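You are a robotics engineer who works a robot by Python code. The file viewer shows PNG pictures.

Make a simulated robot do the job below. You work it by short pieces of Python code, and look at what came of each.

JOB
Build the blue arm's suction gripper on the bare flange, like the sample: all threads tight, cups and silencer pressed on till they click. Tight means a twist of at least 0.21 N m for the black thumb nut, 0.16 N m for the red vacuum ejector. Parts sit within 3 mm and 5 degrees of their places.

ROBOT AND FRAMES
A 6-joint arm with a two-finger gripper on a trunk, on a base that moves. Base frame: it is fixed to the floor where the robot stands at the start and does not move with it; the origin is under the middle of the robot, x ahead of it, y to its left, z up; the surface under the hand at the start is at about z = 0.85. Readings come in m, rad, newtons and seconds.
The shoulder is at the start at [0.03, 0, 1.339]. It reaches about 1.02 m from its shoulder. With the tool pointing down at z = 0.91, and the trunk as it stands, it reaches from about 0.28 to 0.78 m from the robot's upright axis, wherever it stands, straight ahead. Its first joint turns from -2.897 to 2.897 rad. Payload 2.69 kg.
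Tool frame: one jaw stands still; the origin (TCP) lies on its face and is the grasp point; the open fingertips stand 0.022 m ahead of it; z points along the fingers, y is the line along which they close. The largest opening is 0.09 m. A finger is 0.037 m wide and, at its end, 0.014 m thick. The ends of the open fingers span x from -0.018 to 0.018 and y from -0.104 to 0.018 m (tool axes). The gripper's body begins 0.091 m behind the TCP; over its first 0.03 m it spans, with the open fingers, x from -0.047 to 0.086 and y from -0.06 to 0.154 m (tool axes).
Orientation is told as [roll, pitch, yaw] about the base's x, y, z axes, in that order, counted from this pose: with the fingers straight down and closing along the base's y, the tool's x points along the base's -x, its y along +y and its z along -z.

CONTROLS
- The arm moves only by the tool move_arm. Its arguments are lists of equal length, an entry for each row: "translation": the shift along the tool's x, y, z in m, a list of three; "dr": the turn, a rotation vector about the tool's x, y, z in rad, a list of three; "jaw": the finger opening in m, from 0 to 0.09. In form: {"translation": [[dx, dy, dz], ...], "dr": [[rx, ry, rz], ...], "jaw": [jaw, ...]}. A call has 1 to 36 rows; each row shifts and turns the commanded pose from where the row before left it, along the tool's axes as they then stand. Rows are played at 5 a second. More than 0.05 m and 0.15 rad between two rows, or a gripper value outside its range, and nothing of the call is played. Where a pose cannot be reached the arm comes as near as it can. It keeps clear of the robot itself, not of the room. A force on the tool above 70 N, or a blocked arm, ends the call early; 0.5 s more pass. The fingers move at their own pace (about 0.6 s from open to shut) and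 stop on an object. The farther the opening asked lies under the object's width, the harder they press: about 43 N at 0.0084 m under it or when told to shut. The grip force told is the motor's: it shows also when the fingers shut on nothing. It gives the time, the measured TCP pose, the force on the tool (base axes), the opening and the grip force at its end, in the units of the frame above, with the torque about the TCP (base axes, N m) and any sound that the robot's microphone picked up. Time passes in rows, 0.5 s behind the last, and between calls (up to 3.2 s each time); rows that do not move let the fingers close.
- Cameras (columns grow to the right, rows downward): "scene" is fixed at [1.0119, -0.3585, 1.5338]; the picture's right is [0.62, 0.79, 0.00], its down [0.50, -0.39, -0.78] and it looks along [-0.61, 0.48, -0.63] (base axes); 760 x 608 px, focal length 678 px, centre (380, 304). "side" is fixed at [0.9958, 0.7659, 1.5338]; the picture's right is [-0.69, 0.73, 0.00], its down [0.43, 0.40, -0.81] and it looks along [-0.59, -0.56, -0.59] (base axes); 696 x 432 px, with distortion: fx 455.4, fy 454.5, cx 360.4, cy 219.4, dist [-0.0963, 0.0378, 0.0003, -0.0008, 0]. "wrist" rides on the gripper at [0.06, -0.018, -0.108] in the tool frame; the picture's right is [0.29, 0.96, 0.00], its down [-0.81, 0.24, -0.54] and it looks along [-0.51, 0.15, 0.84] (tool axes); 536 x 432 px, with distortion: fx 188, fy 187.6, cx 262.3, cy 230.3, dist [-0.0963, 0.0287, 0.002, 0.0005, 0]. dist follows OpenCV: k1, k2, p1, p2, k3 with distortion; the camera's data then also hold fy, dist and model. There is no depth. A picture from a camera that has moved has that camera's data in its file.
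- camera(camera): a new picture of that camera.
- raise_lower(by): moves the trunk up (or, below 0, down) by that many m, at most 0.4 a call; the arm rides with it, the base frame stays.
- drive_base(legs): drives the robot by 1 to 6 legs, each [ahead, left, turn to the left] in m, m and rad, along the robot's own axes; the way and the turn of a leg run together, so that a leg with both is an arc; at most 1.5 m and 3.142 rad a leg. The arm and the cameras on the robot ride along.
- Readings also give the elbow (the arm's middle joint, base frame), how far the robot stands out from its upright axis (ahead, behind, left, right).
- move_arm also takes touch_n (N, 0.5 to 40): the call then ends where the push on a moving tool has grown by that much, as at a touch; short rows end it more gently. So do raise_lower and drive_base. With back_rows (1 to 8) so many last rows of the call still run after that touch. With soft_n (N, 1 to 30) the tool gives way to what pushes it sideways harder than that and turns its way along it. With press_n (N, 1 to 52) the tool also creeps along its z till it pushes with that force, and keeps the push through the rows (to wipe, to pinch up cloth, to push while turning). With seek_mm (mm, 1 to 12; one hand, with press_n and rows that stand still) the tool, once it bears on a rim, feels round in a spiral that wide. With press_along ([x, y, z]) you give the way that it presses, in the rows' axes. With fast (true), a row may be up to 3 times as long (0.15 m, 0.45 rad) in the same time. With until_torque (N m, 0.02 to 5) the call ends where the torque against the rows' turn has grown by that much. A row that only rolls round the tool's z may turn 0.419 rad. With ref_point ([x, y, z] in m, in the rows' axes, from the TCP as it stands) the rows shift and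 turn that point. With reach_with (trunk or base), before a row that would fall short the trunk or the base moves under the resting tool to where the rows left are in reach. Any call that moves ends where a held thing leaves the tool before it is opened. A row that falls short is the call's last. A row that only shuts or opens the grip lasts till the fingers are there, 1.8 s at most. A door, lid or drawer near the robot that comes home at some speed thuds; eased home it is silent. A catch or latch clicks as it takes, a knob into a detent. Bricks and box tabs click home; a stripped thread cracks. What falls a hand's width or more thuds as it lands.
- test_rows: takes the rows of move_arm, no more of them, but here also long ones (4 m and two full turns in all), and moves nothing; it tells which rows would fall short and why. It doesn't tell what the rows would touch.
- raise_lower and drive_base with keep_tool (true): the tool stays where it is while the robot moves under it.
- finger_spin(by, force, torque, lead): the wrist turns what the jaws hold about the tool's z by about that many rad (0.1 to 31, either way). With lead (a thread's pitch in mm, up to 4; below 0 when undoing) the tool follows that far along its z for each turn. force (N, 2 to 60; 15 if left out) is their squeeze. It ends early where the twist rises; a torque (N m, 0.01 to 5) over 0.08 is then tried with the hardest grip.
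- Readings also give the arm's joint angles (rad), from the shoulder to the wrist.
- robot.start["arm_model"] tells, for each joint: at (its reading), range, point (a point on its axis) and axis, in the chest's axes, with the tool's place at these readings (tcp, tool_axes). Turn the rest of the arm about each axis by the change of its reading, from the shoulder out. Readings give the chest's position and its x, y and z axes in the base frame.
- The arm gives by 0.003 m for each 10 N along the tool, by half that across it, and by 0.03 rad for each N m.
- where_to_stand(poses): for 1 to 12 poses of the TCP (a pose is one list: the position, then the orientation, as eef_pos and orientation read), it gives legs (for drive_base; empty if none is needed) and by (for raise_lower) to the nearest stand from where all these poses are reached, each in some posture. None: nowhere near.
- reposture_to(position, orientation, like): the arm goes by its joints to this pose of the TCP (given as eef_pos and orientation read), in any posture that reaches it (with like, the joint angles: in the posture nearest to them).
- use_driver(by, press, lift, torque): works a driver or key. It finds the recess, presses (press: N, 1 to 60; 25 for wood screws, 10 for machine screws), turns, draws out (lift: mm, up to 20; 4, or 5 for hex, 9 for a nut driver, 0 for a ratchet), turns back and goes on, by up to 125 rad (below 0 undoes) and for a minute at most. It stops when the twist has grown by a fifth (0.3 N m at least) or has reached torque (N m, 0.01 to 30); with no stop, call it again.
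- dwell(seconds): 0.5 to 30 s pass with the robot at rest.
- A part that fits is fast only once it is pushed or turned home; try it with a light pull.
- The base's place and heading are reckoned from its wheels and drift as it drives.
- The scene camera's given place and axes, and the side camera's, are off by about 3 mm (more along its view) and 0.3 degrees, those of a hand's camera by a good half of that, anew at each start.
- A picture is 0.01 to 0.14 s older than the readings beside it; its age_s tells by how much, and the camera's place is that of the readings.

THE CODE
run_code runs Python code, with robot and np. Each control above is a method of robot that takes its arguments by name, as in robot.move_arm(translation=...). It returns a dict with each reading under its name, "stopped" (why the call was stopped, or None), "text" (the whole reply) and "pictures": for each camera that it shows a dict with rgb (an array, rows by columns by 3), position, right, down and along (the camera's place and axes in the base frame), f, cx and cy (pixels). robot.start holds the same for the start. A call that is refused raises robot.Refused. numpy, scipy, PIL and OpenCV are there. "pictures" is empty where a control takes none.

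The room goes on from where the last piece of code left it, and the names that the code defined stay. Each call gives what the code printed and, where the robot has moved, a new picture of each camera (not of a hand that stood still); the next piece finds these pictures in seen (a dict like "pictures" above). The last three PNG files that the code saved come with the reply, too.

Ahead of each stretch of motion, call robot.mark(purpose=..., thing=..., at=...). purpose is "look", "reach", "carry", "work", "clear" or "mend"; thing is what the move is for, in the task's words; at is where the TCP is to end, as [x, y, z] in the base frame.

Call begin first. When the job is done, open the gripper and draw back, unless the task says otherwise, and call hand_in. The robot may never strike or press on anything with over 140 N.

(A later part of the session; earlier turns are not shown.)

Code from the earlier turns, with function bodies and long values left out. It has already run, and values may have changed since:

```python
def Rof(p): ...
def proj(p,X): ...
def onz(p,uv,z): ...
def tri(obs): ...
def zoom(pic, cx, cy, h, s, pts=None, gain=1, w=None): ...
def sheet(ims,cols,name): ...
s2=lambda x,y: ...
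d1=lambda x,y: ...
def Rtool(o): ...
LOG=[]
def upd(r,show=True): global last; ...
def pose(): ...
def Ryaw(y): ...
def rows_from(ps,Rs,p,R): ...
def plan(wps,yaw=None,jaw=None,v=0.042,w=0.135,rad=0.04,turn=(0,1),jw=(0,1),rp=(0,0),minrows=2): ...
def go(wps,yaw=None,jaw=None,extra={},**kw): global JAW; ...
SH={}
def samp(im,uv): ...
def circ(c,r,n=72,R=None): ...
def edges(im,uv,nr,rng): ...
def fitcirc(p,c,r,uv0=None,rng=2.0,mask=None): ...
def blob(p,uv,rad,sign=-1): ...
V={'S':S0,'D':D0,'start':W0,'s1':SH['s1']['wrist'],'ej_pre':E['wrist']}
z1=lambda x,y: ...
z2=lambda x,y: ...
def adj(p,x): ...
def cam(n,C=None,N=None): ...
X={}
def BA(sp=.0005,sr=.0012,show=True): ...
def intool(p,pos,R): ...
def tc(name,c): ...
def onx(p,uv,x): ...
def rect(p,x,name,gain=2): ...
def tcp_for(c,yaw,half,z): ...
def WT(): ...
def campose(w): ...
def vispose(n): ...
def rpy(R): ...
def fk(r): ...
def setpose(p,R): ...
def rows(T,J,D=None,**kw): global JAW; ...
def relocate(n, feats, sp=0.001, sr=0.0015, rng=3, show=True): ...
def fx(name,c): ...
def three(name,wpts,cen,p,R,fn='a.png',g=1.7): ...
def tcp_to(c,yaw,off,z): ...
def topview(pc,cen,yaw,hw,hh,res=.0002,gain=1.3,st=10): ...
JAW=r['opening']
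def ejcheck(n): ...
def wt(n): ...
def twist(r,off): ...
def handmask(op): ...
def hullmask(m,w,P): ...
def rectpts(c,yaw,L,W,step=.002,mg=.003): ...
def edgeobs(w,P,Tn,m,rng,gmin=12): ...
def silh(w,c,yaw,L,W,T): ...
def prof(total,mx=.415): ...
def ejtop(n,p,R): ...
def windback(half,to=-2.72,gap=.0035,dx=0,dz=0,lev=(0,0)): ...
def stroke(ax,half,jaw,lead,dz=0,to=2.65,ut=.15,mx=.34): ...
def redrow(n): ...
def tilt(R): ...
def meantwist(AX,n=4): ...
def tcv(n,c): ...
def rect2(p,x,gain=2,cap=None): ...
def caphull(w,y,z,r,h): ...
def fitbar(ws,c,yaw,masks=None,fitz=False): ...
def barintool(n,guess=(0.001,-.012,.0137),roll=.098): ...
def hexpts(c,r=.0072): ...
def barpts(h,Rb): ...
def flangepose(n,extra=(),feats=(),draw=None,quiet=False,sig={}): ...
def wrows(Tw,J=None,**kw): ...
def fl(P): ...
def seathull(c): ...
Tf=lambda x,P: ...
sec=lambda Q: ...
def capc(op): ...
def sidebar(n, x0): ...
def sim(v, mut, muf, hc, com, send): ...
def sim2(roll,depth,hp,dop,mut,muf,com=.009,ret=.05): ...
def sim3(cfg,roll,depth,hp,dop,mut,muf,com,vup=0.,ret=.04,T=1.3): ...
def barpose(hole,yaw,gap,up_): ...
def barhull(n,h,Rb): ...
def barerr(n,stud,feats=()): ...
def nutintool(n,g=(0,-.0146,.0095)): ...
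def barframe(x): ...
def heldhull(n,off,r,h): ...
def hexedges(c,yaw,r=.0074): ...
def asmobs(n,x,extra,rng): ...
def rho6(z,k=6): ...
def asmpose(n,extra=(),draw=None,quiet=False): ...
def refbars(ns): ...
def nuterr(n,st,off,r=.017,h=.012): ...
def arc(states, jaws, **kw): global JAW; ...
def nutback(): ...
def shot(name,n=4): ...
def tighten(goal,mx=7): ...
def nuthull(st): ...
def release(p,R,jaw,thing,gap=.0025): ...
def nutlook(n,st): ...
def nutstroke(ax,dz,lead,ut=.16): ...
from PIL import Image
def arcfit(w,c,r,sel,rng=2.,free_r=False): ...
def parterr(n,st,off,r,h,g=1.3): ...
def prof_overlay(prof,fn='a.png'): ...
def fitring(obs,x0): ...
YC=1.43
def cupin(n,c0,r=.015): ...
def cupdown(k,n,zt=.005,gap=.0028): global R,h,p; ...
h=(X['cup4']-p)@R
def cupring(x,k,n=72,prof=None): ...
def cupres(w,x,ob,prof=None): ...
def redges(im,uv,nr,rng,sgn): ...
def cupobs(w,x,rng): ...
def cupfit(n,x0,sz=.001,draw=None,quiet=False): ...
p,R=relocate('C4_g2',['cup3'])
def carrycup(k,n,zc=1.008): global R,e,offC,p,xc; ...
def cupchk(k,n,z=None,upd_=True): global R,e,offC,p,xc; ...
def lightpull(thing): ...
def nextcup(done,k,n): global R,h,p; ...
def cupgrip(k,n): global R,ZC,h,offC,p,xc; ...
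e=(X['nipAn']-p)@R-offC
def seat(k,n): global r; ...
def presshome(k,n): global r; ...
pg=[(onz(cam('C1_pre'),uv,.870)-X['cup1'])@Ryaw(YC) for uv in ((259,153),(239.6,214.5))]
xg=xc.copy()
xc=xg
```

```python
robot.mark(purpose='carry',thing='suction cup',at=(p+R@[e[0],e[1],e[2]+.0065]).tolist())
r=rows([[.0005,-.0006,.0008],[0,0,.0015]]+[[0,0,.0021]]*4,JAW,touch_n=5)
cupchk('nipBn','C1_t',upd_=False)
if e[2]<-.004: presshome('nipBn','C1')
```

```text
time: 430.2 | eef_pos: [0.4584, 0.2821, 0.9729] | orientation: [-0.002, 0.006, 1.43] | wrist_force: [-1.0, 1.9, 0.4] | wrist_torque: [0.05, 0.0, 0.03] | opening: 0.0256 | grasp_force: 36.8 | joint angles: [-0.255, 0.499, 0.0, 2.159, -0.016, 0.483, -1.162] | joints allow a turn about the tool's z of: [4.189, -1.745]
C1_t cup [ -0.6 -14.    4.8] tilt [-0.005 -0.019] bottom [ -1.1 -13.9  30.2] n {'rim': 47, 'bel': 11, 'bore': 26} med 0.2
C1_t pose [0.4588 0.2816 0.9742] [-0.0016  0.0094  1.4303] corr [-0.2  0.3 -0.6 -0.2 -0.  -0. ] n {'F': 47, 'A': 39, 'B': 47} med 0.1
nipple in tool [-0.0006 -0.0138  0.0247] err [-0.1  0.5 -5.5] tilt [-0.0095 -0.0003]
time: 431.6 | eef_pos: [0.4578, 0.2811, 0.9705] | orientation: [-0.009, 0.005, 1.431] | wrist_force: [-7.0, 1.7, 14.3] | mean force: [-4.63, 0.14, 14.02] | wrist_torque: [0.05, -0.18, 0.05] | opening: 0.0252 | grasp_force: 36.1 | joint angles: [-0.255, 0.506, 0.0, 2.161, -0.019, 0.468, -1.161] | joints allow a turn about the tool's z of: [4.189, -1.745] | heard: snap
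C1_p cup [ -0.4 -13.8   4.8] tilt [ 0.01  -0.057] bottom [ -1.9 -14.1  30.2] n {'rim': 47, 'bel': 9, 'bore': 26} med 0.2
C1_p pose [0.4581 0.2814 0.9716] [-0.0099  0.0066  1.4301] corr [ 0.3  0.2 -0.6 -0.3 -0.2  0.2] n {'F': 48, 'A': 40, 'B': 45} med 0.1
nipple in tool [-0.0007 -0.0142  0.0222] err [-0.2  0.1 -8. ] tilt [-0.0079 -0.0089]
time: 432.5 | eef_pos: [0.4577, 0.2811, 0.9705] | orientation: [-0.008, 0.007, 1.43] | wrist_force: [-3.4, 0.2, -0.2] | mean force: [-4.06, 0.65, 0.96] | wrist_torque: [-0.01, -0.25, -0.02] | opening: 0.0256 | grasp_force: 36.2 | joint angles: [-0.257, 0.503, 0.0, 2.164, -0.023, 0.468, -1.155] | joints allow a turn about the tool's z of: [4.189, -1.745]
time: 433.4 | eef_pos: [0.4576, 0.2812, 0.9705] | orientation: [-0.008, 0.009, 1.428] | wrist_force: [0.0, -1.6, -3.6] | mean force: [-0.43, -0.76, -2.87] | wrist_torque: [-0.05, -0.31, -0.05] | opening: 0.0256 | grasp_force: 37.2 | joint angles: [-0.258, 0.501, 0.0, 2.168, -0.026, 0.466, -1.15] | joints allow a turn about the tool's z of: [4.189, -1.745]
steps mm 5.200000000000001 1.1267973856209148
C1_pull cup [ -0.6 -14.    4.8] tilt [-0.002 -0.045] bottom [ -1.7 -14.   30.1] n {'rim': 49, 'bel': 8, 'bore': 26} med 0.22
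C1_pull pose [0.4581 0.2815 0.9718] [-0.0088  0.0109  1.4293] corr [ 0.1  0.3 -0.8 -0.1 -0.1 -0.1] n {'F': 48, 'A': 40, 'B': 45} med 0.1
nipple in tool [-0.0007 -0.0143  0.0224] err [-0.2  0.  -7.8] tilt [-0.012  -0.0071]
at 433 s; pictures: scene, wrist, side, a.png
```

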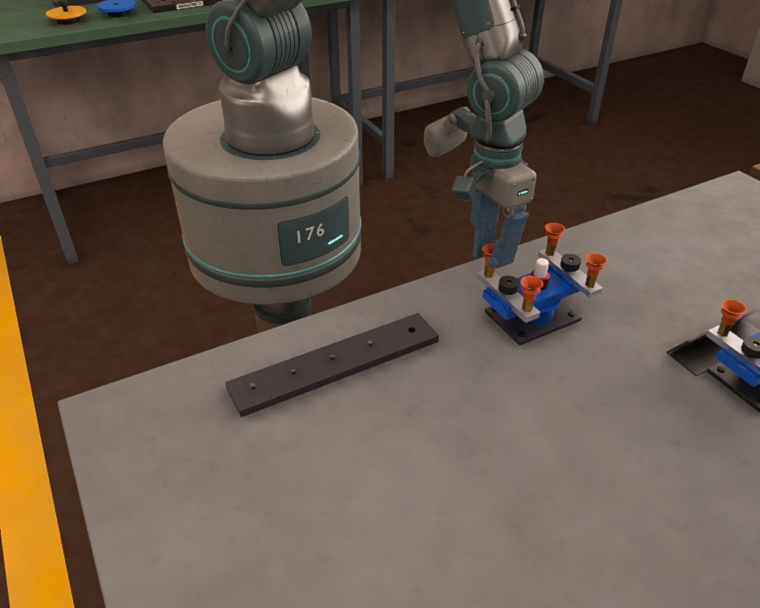

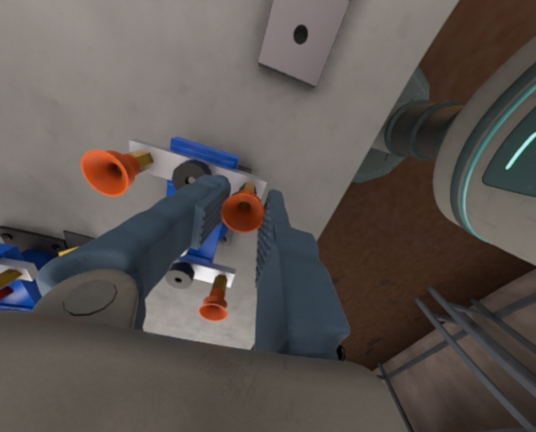

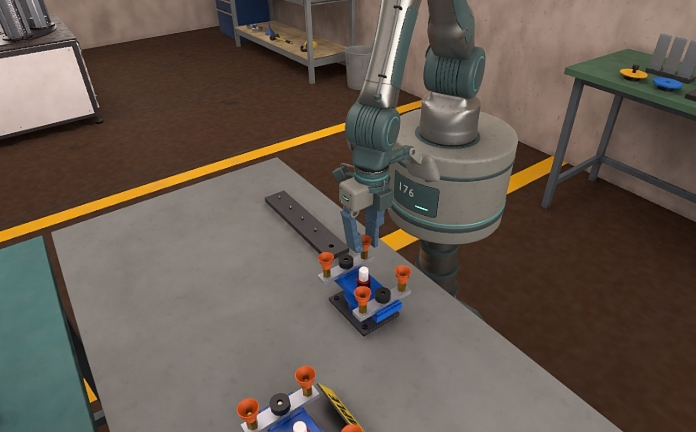

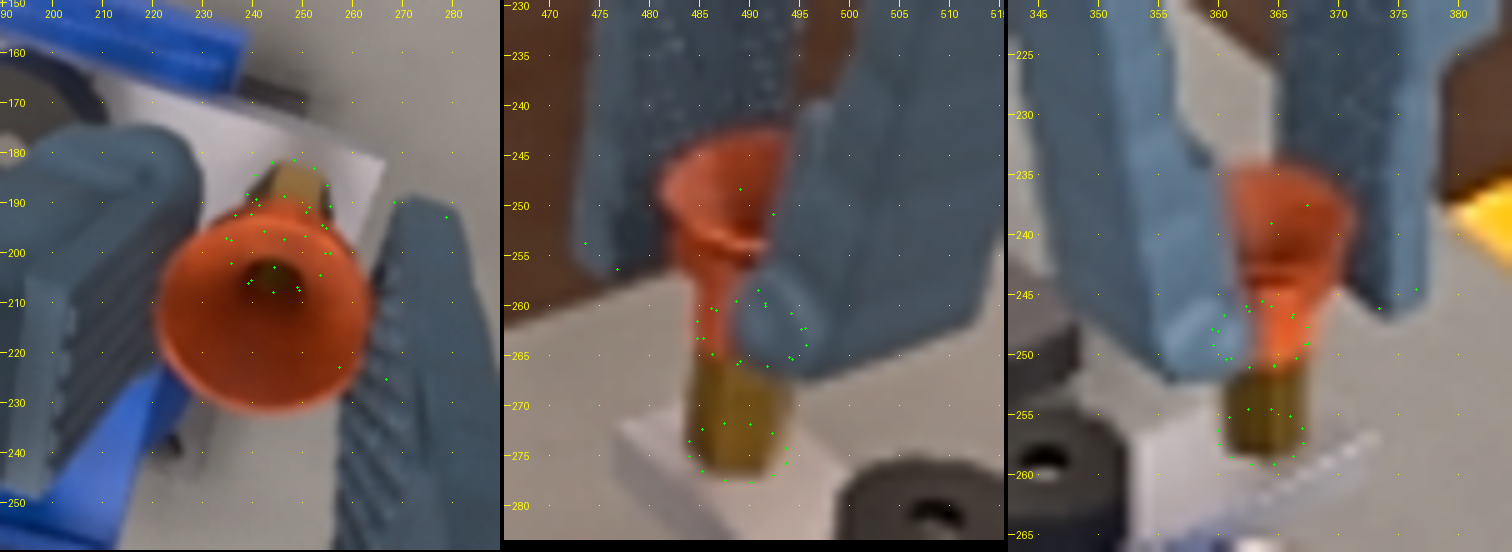

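```python
q0=release(p,R,.040,'suction cup',gap=.005)
q=np.array([.46,.20,1.10])
robot.mark(purpose='clear',thing='suction gripper',at=q.tolist())
go([[q0[0],q0[1],1.04],q],yaw=YC,rad=.025)
shot('end'); V['end']=SH['end']['wrist']
S,D=fx('end','scene'),fx('end','side')
ks=['nipAn','nipAf','nipBn','nipBf']
P=np.concatenate([circ(X[k]+[0,0,.0172],.015,16) for k in ks]+[circ(X['ejseat']+[0,0,.023],.0085,12)])
sheet([zoom(S,540,283,68,5,proj(S,P),1.2,w=76),zoom(D,366,286,56,6,proj(D,P),1.1,w=63)],2,'a.png')
zoom(D,300,395,37,8,None,1.1,w=75).save('b.png')
for k in ks:
    c=X[k]+[0,0,.0172]; o=[]
    for w in (S,D):
        cc,rr,ee=arcfit(w,c,.0152,lambda nr:nr[:,1]<.2); o.append((w,proj(w,cc)[0]))
    t,res=tri(o); print(k,np.round((t-c)*1e3,1),res)
print([ (l['time'],l['heard']) for l in LOG if l.get('heard')])
```

```text
time: 434.5 | eef_pos: [0.455, 0.2836, 0.9718] | orientation: [0.0, 0.003, 1.429] | wrist_force: [0.2, -0.2, 0.1] | wrist_torque: [-0.01, 0.0, -0.04] | opening: 0.0395 | grasp_force: 0.1 | joint angles: [-0.258, 0.494, 0.0, 2.173, -0.01, 0.471, -1.162] | joints allow a turn about the tool's z of: [4.189, -1.745]
time: 437.1 | eef_pos: [0.4619, 0.1992, 1.0988] | orientation: [0.007, -0.008, 1.429] | wrist_force: [0.1, 0.4, 0.2] | wrist_torque: [-0.01, -0.01, -0.02] | opening: 0.0395 | grasp_force: 0.0 | joint angles: [-0.059, 0.241, 0.0, 2.11, 0.01, 0.794, -1.379] | joints allow a turn about the tool's z of: [4.363, -1.571]
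   rows 7 err mm [ 1.9 -0.8 -1.2]
nipAn [ 0.2 -0.4  0.4] [array([0.2, 0.3]), array([ 0.2, -0.3])]
nipAf [-0.7 -1.  -0.9] [array([-0.1, -0.1]), array([-0. ,  0.1])]
nipBn [-0.3  0.4 -0.1] [array([0.2, 0.4]), array([ 0.2, -0.3])]
nipBf [-1.   0.3  0.2] [array([0. , 0.1]), array([ 0., -0.])]
[(358.0, 'snap'), (359.4, 'pop'), (362.7, 'snap'), (380.8, 'snap'), (397.6, 'snap'), (415.0, 'snap'), (431.6, 'snap')]
at 437 s; pictures: scene, wrist, side, a.png, b.png
```

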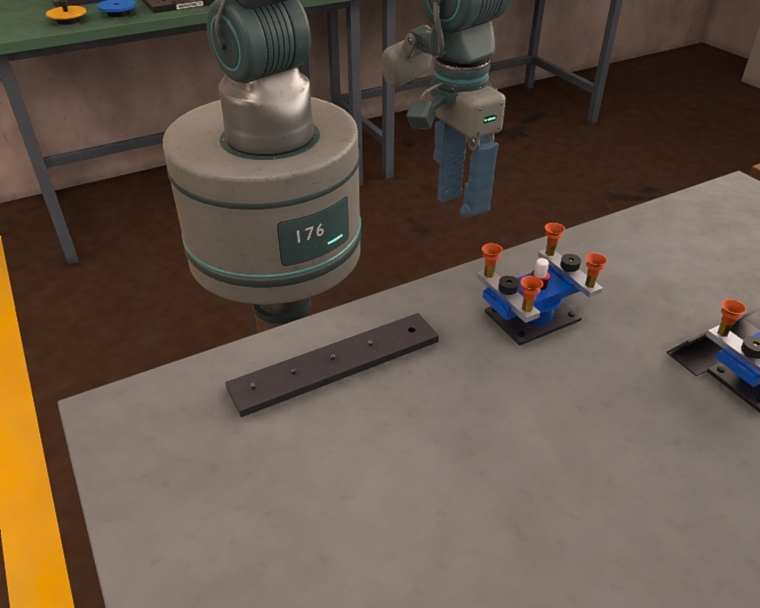

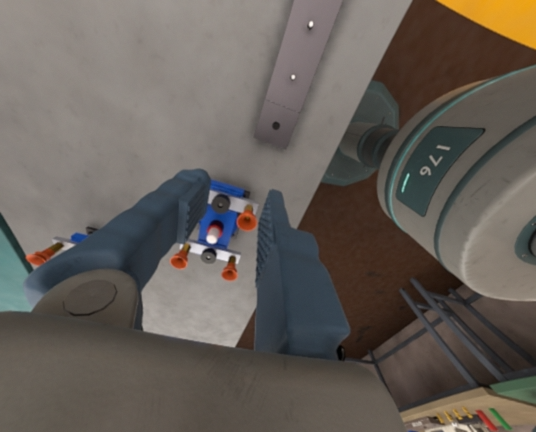

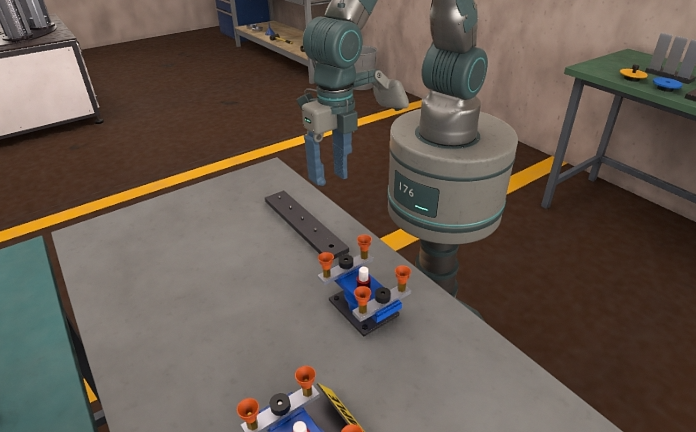

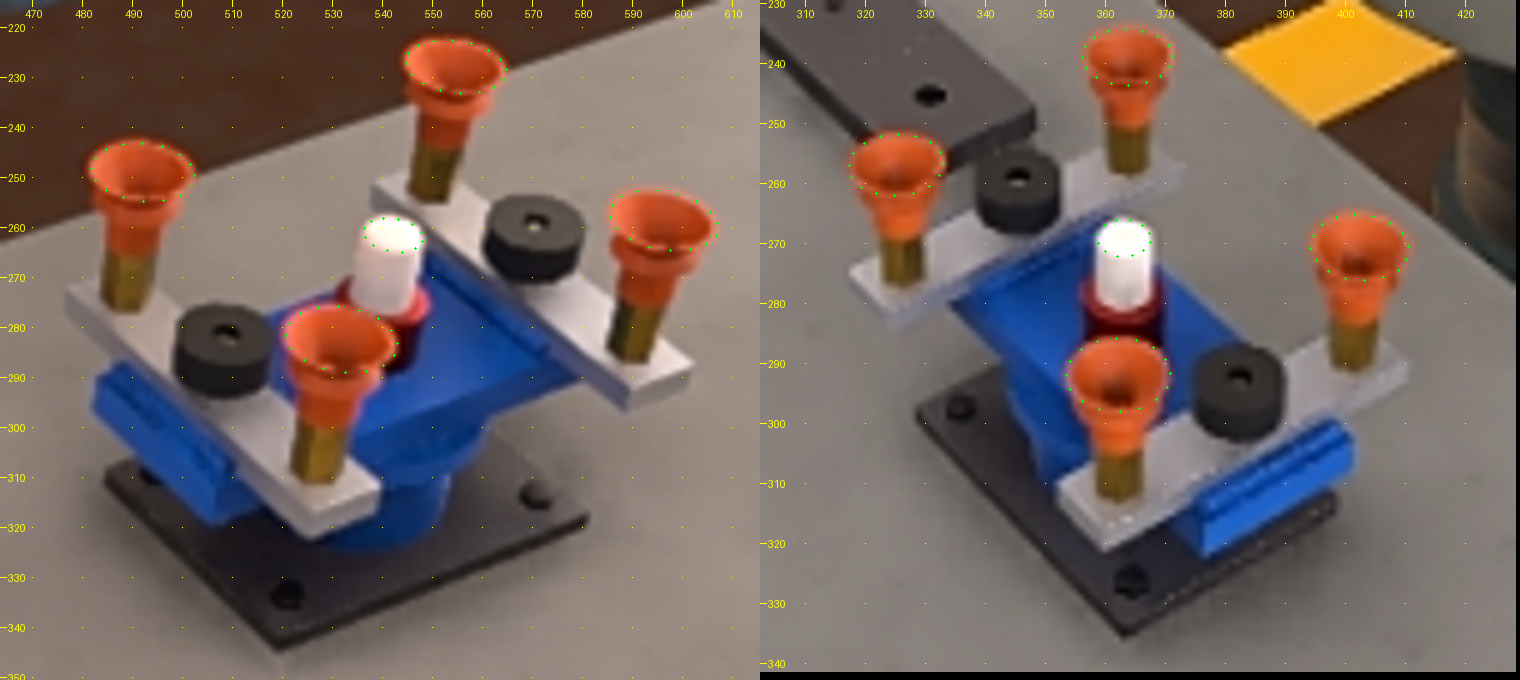

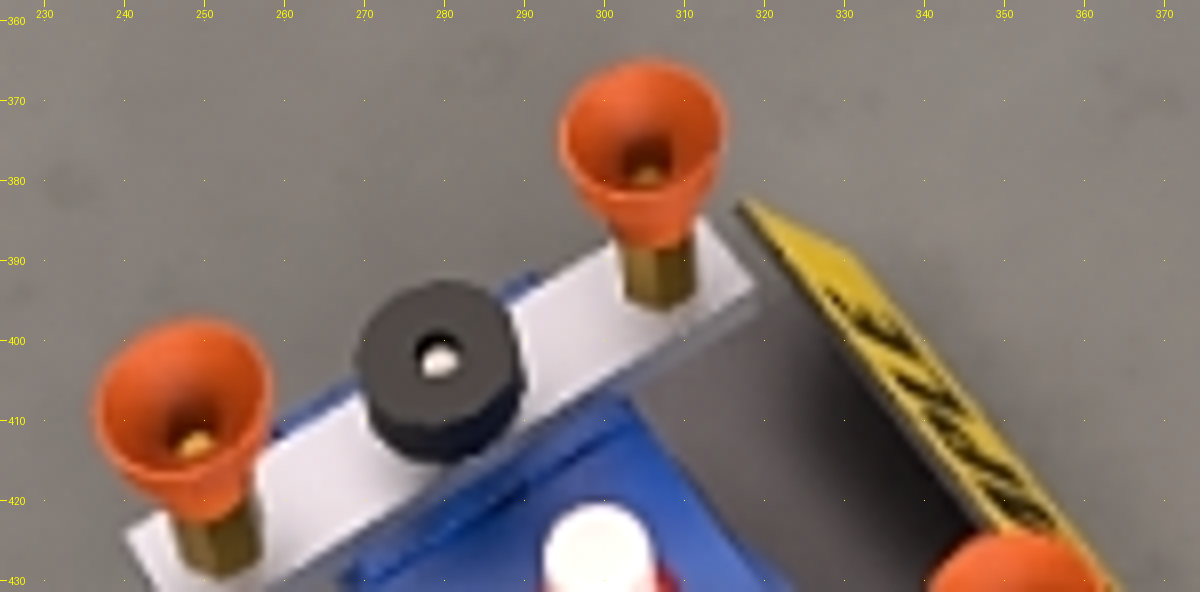

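```python
st=robot.start['pictures']
sheet([Image.fromarray(np.asarray(a).astype(np.uint8)) for a in (st['scene']['rgb'],SH['end']['scene']['rgb'],st['side']['rgb'],SH['end']['side']['rgb'])],2,'a.png')
print(max(np.linalg.norm(l['wrist_force']) for l in LOG if 'wrist_force' in l))
```

```text
19.91908632442763
at 437 s; pictures: a.png
```

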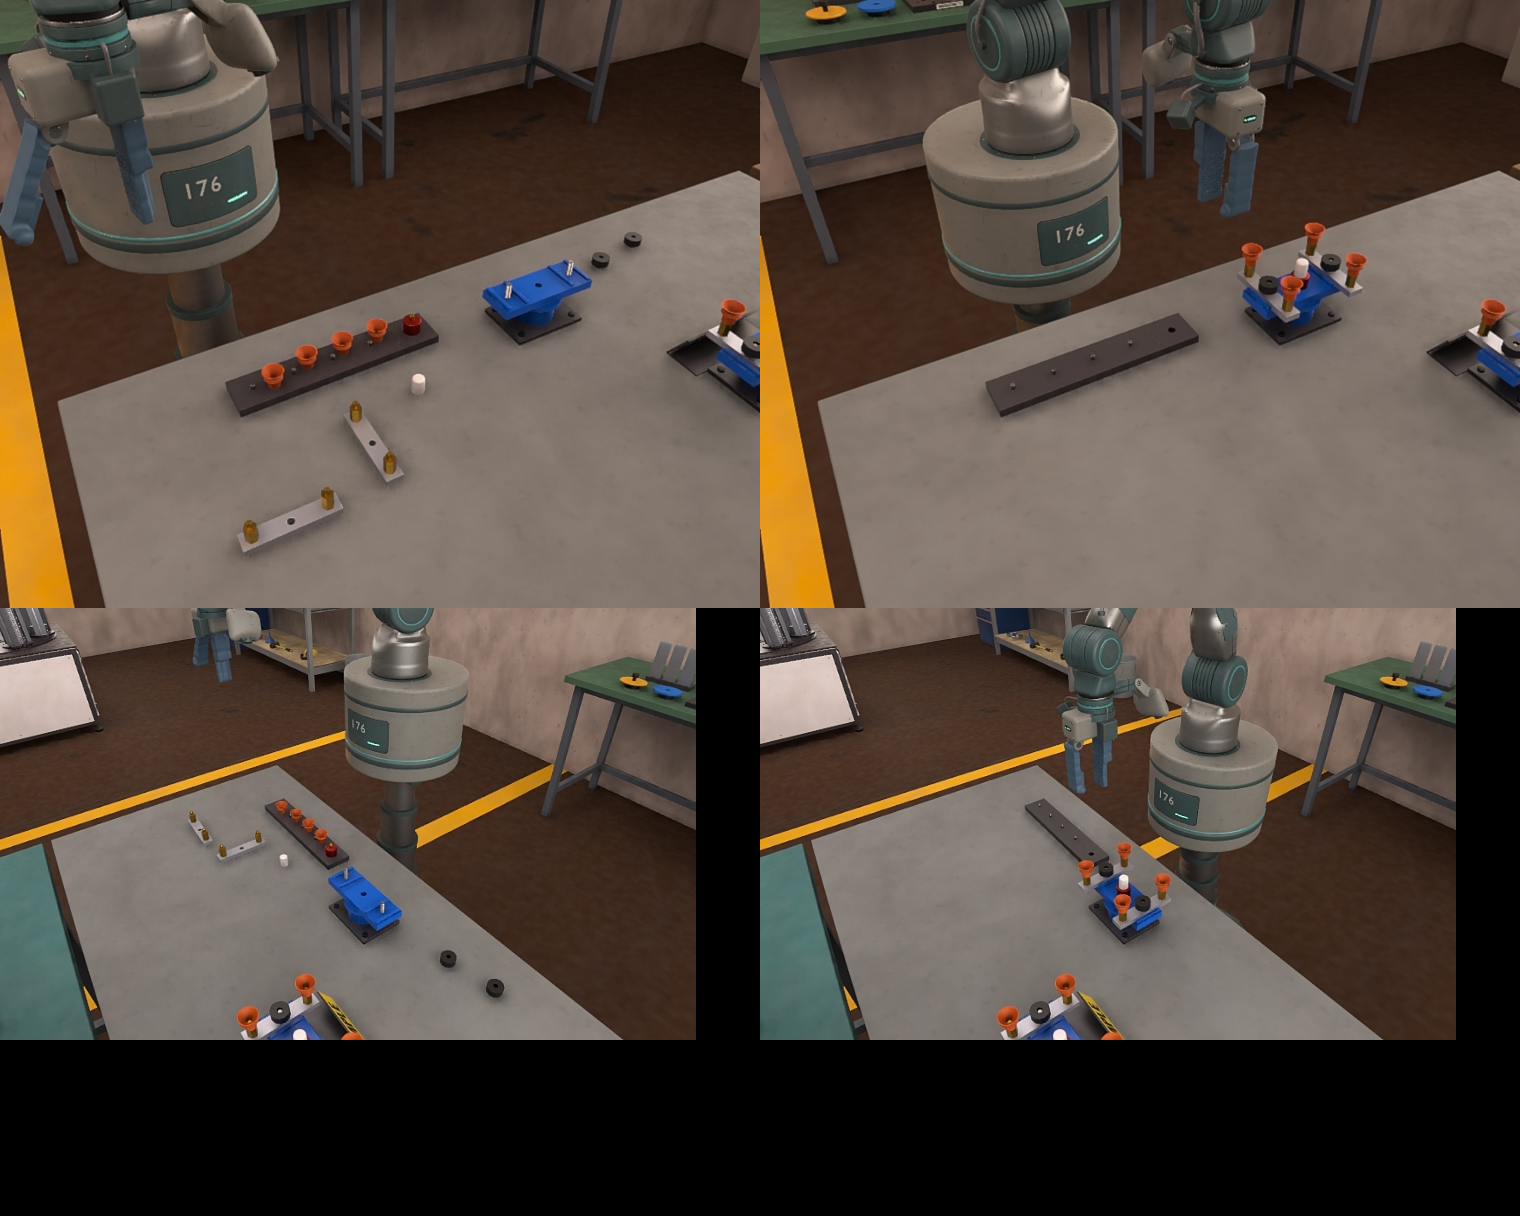

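Request:
hand_in()

```text
Handed in.
```

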